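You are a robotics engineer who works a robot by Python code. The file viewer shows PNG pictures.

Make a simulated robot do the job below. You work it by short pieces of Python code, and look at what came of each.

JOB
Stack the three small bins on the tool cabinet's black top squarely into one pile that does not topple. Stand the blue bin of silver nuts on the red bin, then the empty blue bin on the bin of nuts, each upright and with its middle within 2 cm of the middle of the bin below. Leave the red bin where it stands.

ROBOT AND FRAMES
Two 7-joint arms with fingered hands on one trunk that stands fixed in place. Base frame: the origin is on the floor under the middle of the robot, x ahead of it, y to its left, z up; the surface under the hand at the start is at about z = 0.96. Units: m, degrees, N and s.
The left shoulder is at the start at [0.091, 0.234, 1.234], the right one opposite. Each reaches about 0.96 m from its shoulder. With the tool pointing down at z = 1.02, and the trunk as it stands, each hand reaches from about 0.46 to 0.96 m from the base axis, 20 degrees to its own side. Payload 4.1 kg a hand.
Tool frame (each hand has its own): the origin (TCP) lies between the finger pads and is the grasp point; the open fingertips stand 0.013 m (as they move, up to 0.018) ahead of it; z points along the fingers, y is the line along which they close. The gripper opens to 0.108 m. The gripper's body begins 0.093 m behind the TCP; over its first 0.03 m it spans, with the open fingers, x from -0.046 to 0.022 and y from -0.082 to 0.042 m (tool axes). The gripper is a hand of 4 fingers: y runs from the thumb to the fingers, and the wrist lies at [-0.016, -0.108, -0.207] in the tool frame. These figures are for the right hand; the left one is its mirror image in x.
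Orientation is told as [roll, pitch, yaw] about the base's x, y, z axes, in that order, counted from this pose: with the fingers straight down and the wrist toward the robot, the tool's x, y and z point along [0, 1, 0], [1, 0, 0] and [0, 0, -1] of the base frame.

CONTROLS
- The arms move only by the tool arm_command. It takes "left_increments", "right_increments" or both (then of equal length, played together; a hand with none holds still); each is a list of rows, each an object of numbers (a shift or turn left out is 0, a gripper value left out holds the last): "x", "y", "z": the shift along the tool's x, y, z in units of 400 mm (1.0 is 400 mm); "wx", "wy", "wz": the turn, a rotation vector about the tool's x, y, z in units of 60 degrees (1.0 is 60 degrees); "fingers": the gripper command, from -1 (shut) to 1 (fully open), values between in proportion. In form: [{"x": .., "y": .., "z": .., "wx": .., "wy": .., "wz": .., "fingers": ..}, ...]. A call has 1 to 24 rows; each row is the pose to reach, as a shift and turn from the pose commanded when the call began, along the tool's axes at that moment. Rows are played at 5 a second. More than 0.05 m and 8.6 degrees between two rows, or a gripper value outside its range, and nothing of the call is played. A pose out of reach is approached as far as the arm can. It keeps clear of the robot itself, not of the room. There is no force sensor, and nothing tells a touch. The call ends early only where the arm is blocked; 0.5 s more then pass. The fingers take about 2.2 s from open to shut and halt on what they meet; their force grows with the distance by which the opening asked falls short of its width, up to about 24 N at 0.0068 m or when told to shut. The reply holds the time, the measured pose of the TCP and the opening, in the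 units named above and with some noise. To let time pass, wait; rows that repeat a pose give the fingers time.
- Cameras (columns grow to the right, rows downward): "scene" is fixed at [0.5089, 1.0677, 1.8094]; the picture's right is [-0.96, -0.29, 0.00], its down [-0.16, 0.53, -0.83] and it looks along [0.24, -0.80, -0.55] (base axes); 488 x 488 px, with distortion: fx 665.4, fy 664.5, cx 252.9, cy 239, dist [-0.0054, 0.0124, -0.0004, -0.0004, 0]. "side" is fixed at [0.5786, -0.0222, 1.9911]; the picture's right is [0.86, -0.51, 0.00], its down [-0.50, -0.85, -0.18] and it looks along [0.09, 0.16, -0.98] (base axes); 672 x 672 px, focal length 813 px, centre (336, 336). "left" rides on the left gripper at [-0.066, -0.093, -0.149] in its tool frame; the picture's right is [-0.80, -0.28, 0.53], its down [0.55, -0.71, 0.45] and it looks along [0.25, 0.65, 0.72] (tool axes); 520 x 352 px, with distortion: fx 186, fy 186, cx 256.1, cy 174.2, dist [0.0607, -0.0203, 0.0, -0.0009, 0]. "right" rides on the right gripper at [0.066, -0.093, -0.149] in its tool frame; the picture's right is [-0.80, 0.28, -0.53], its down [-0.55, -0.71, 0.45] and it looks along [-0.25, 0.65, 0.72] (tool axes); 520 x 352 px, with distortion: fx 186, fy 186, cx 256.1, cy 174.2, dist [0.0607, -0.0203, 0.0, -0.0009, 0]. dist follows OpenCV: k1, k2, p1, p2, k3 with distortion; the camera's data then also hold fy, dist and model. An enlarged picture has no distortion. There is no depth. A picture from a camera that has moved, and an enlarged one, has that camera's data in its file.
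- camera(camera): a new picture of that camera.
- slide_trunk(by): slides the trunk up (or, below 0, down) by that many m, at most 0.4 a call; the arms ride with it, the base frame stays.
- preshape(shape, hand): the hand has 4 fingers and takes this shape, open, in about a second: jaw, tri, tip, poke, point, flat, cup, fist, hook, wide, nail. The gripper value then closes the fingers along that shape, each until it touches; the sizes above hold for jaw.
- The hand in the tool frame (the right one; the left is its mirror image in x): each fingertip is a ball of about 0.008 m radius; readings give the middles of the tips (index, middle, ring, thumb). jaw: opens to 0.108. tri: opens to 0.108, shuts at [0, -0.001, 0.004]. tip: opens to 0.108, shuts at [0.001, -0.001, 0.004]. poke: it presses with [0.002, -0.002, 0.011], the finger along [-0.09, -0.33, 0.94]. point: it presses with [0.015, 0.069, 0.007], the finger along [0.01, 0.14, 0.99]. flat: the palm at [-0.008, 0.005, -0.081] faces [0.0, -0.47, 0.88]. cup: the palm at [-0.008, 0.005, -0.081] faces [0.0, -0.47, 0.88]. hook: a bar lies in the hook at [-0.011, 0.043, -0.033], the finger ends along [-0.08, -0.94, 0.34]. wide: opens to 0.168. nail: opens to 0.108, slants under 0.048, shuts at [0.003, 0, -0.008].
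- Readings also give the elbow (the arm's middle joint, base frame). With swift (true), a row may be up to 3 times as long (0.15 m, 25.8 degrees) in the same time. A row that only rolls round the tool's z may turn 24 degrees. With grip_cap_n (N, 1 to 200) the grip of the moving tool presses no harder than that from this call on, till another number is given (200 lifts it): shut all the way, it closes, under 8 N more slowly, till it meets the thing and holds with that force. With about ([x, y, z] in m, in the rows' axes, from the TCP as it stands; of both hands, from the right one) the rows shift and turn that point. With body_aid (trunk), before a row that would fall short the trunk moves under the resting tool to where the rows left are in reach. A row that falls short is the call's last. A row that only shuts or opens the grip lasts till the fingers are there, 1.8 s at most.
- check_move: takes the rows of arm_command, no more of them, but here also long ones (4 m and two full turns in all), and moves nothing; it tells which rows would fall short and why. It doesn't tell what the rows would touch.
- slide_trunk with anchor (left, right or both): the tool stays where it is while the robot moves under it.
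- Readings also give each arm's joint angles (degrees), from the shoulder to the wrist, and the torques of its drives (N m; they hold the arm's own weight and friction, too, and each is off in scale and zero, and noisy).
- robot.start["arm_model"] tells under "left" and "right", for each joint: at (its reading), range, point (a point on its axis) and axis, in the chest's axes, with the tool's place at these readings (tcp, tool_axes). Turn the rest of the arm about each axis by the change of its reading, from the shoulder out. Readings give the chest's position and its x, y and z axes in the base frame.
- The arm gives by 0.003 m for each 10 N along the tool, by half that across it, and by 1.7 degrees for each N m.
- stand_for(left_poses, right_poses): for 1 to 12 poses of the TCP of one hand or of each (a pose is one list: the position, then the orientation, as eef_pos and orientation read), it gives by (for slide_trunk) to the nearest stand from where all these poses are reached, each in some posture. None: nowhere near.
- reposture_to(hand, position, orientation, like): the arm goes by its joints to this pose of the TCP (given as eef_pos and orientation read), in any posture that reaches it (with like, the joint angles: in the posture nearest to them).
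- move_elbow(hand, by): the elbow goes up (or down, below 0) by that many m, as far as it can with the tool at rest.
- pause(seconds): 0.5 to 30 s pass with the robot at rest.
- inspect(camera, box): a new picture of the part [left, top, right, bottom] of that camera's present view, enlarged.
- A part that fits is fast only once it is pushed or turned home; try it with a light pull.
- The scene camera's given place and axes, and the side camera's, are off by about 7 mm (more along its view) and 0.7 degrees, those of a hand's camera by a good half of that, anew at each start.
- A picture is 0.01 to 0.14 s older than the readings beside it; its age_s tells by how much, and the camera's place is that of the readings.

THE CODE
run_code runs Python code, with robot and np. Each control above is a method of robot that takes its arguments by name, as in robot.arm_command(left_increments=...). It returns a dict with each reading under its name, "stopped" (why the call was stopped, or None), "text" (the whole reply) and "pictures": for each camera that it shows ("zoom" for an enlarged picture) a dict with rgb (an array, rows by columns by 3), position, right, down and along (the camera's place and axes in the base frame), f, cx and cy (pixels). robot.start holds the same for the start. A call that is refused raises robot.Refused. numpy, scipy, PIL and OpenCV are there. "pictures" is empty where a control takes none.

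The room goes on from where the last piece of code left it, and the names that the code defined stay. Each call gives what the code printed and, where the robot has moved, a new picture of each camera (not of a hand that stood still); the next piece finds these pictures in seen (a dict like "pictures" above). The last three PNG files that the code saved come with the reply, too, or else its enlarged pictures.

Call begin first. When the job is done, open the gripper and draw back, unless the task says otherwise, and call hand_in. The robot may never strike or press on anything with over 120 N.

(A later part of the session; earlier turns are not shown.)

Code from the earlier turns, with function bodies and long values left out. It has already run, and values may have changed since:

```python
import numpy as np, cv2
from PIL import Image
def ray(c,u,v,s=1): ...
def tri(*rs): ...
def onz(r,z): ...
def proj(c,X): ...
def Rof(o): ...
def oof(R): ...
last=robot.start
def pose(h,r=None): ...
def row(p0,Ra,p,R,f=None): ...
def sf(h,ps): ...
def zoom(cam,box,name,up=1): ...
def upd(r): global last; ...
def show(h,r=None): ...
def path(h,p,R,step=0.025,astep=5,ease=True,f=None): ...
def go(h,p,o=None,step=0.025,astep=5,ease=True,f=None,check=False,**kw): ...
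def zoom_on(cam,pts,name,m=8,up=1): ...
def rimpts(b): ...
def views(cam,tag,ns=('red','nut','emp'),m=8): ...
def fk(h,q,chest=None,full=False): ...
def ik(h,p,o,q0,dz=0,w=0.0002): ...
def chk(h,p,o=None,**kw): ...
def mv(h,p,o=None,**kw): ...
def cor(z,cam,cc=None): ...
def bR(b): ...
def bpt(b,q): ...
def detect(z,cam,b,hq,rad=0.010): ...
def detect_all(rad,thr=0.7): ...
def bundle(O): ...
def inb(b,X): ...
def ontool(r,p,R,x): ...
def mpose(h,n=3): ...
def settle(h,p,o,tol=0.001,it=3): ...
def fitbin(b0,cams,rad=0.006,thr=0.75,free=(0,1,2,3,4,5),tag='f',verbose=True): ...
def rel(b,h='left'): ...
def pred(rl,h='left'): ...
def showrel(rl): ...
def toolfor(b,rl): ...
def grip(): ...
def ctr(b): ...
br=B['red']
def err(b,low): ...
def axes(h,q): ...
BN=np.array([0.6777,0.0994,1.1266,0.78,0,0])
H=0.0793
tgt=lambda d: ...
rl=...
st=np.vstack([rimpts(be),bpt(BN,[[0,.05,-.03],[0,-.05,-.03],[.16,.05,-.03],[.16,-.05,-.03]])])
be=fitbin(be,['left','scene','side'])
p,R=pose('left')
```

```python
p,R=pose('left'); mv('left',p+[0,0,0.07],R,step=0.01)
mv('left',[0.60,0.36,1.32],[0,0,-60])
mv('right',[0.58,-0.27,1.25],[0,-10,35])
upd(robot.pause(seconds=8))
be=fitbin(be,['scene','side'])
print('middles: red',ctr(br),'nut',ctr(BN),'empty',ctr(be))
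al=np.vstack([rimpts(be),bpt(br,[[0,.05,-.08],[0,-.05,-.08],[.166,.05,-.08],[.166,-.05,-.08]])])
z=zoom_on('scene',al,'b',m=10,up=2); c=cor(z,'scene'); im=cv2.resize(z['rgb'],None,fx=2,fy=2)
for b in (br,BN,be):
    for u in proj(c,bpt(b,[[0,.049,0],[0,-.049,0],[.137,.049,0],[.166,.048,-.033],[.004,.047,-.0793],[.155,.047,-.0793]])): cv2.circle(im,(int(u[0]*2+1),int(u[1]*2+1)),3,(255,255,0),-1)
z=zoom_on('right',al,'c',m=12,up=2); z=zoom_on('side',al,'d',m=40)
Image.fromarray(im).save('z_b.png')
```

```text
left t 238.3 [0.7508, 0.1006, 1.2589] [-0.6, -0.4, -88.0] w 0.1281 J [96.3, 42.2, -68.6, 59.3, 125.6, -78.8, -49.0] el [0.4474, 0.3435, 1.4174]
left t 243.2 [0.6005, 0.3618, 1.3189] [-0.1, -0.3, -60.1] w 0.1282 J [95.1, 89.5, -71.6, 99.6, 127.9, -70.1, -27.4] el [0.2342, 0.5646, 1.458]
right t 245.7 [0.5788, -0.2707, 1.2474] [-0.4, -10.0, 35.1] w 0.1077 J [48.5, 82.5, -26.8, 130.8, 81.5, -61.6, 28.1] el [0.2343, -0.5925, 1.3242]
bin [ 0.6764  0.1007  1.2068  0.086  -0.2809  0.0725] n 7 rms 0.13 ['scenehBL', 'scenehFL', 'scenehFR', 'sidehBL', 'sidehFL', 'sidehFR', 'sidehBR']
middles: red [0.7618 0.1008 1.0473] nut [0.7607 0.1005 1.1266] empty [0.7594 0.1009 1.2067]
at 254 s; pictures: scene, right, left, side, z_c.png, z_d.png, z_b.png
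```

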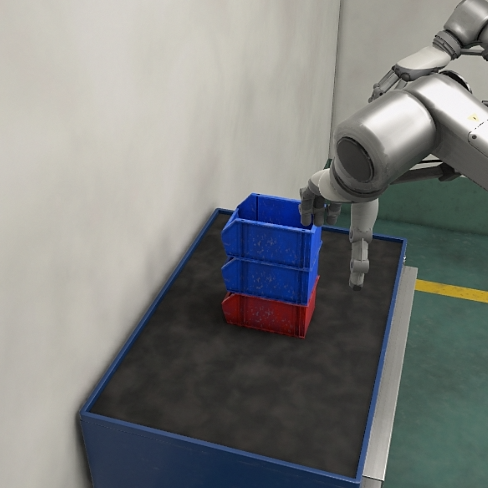

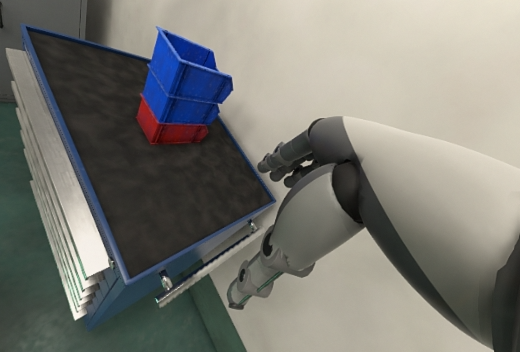

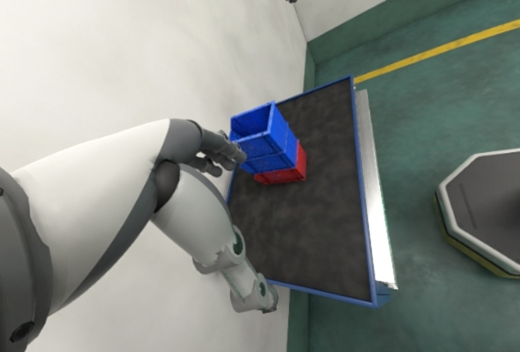

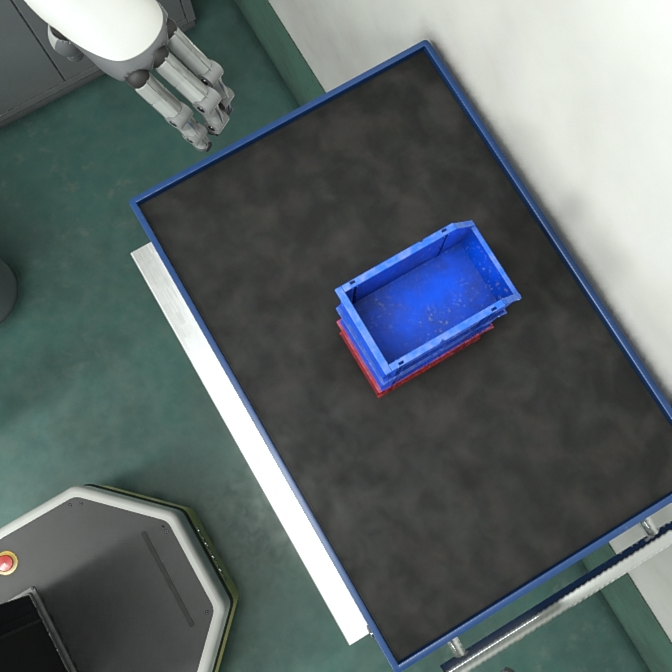

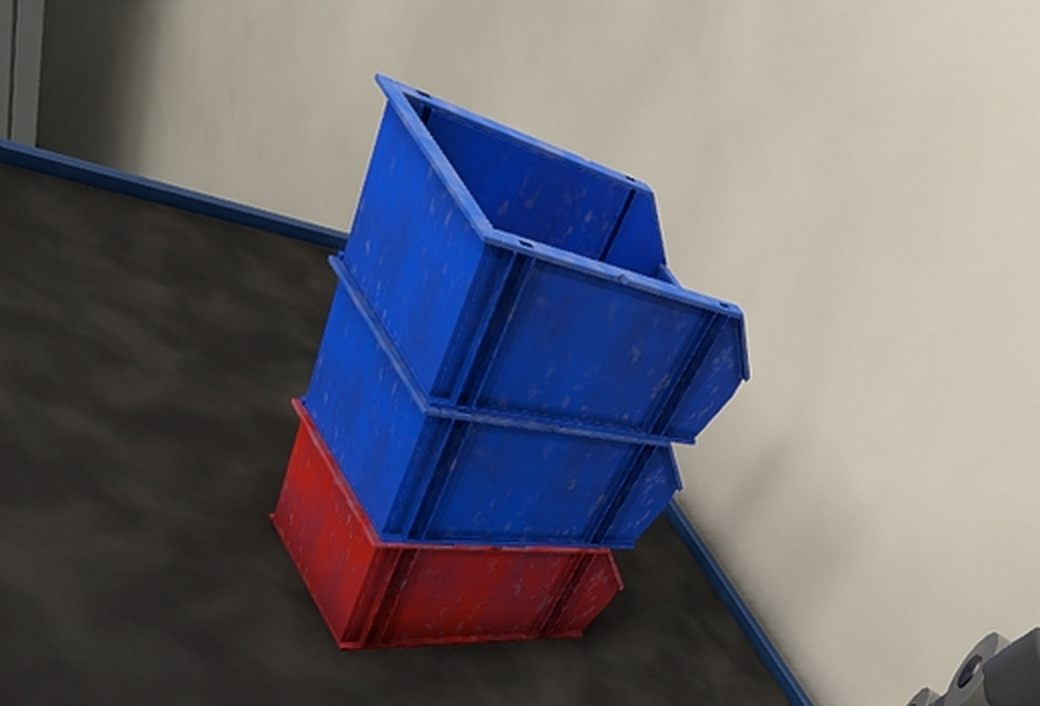

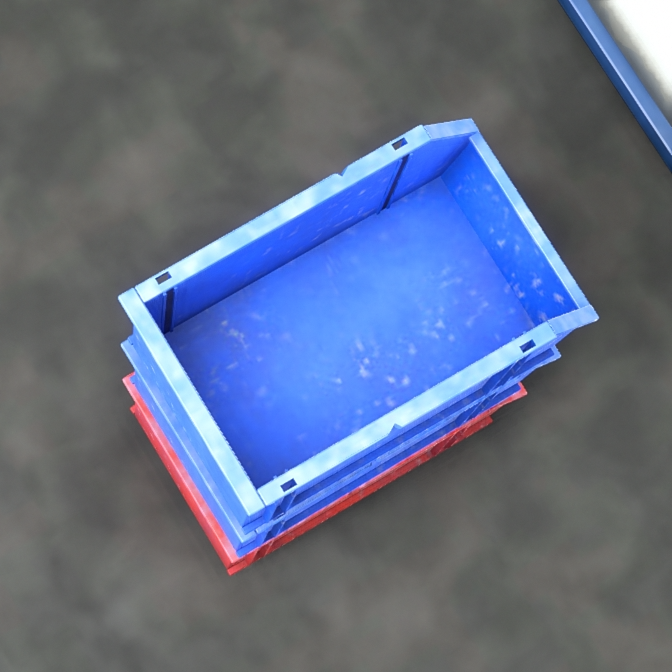

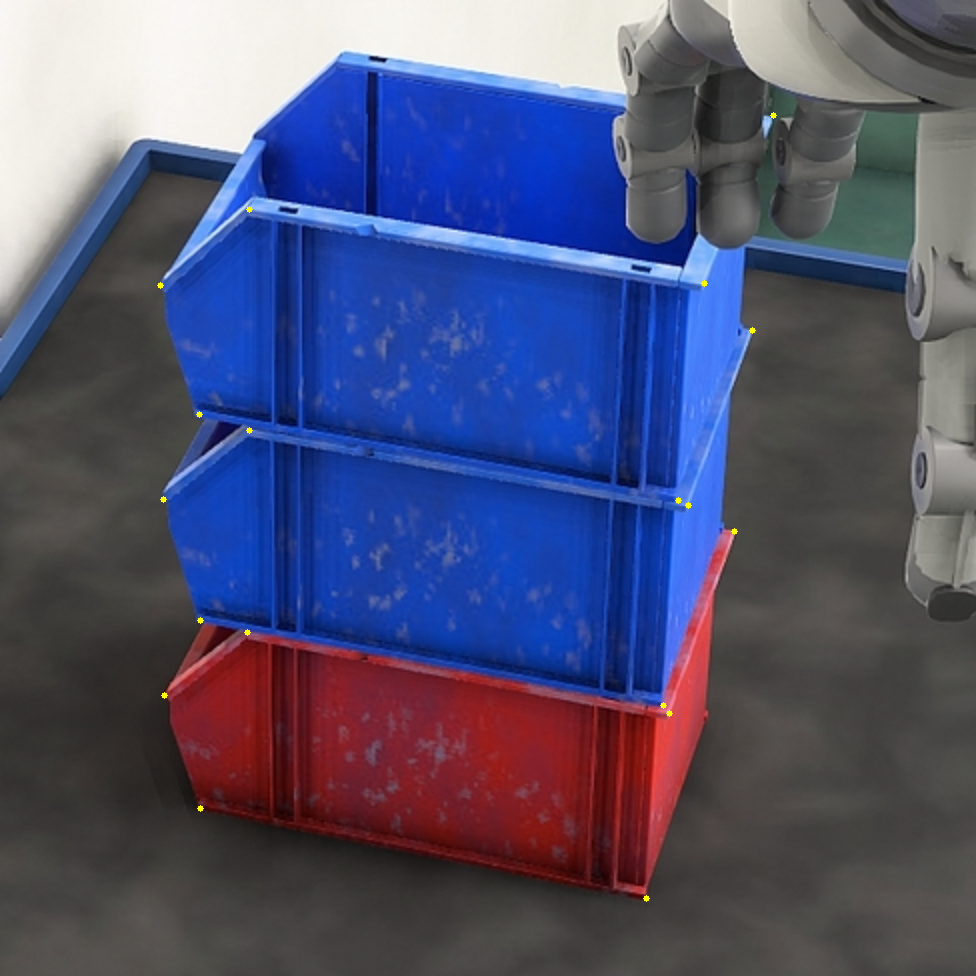

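Request:
hand_in()

```text
Handed in.
```

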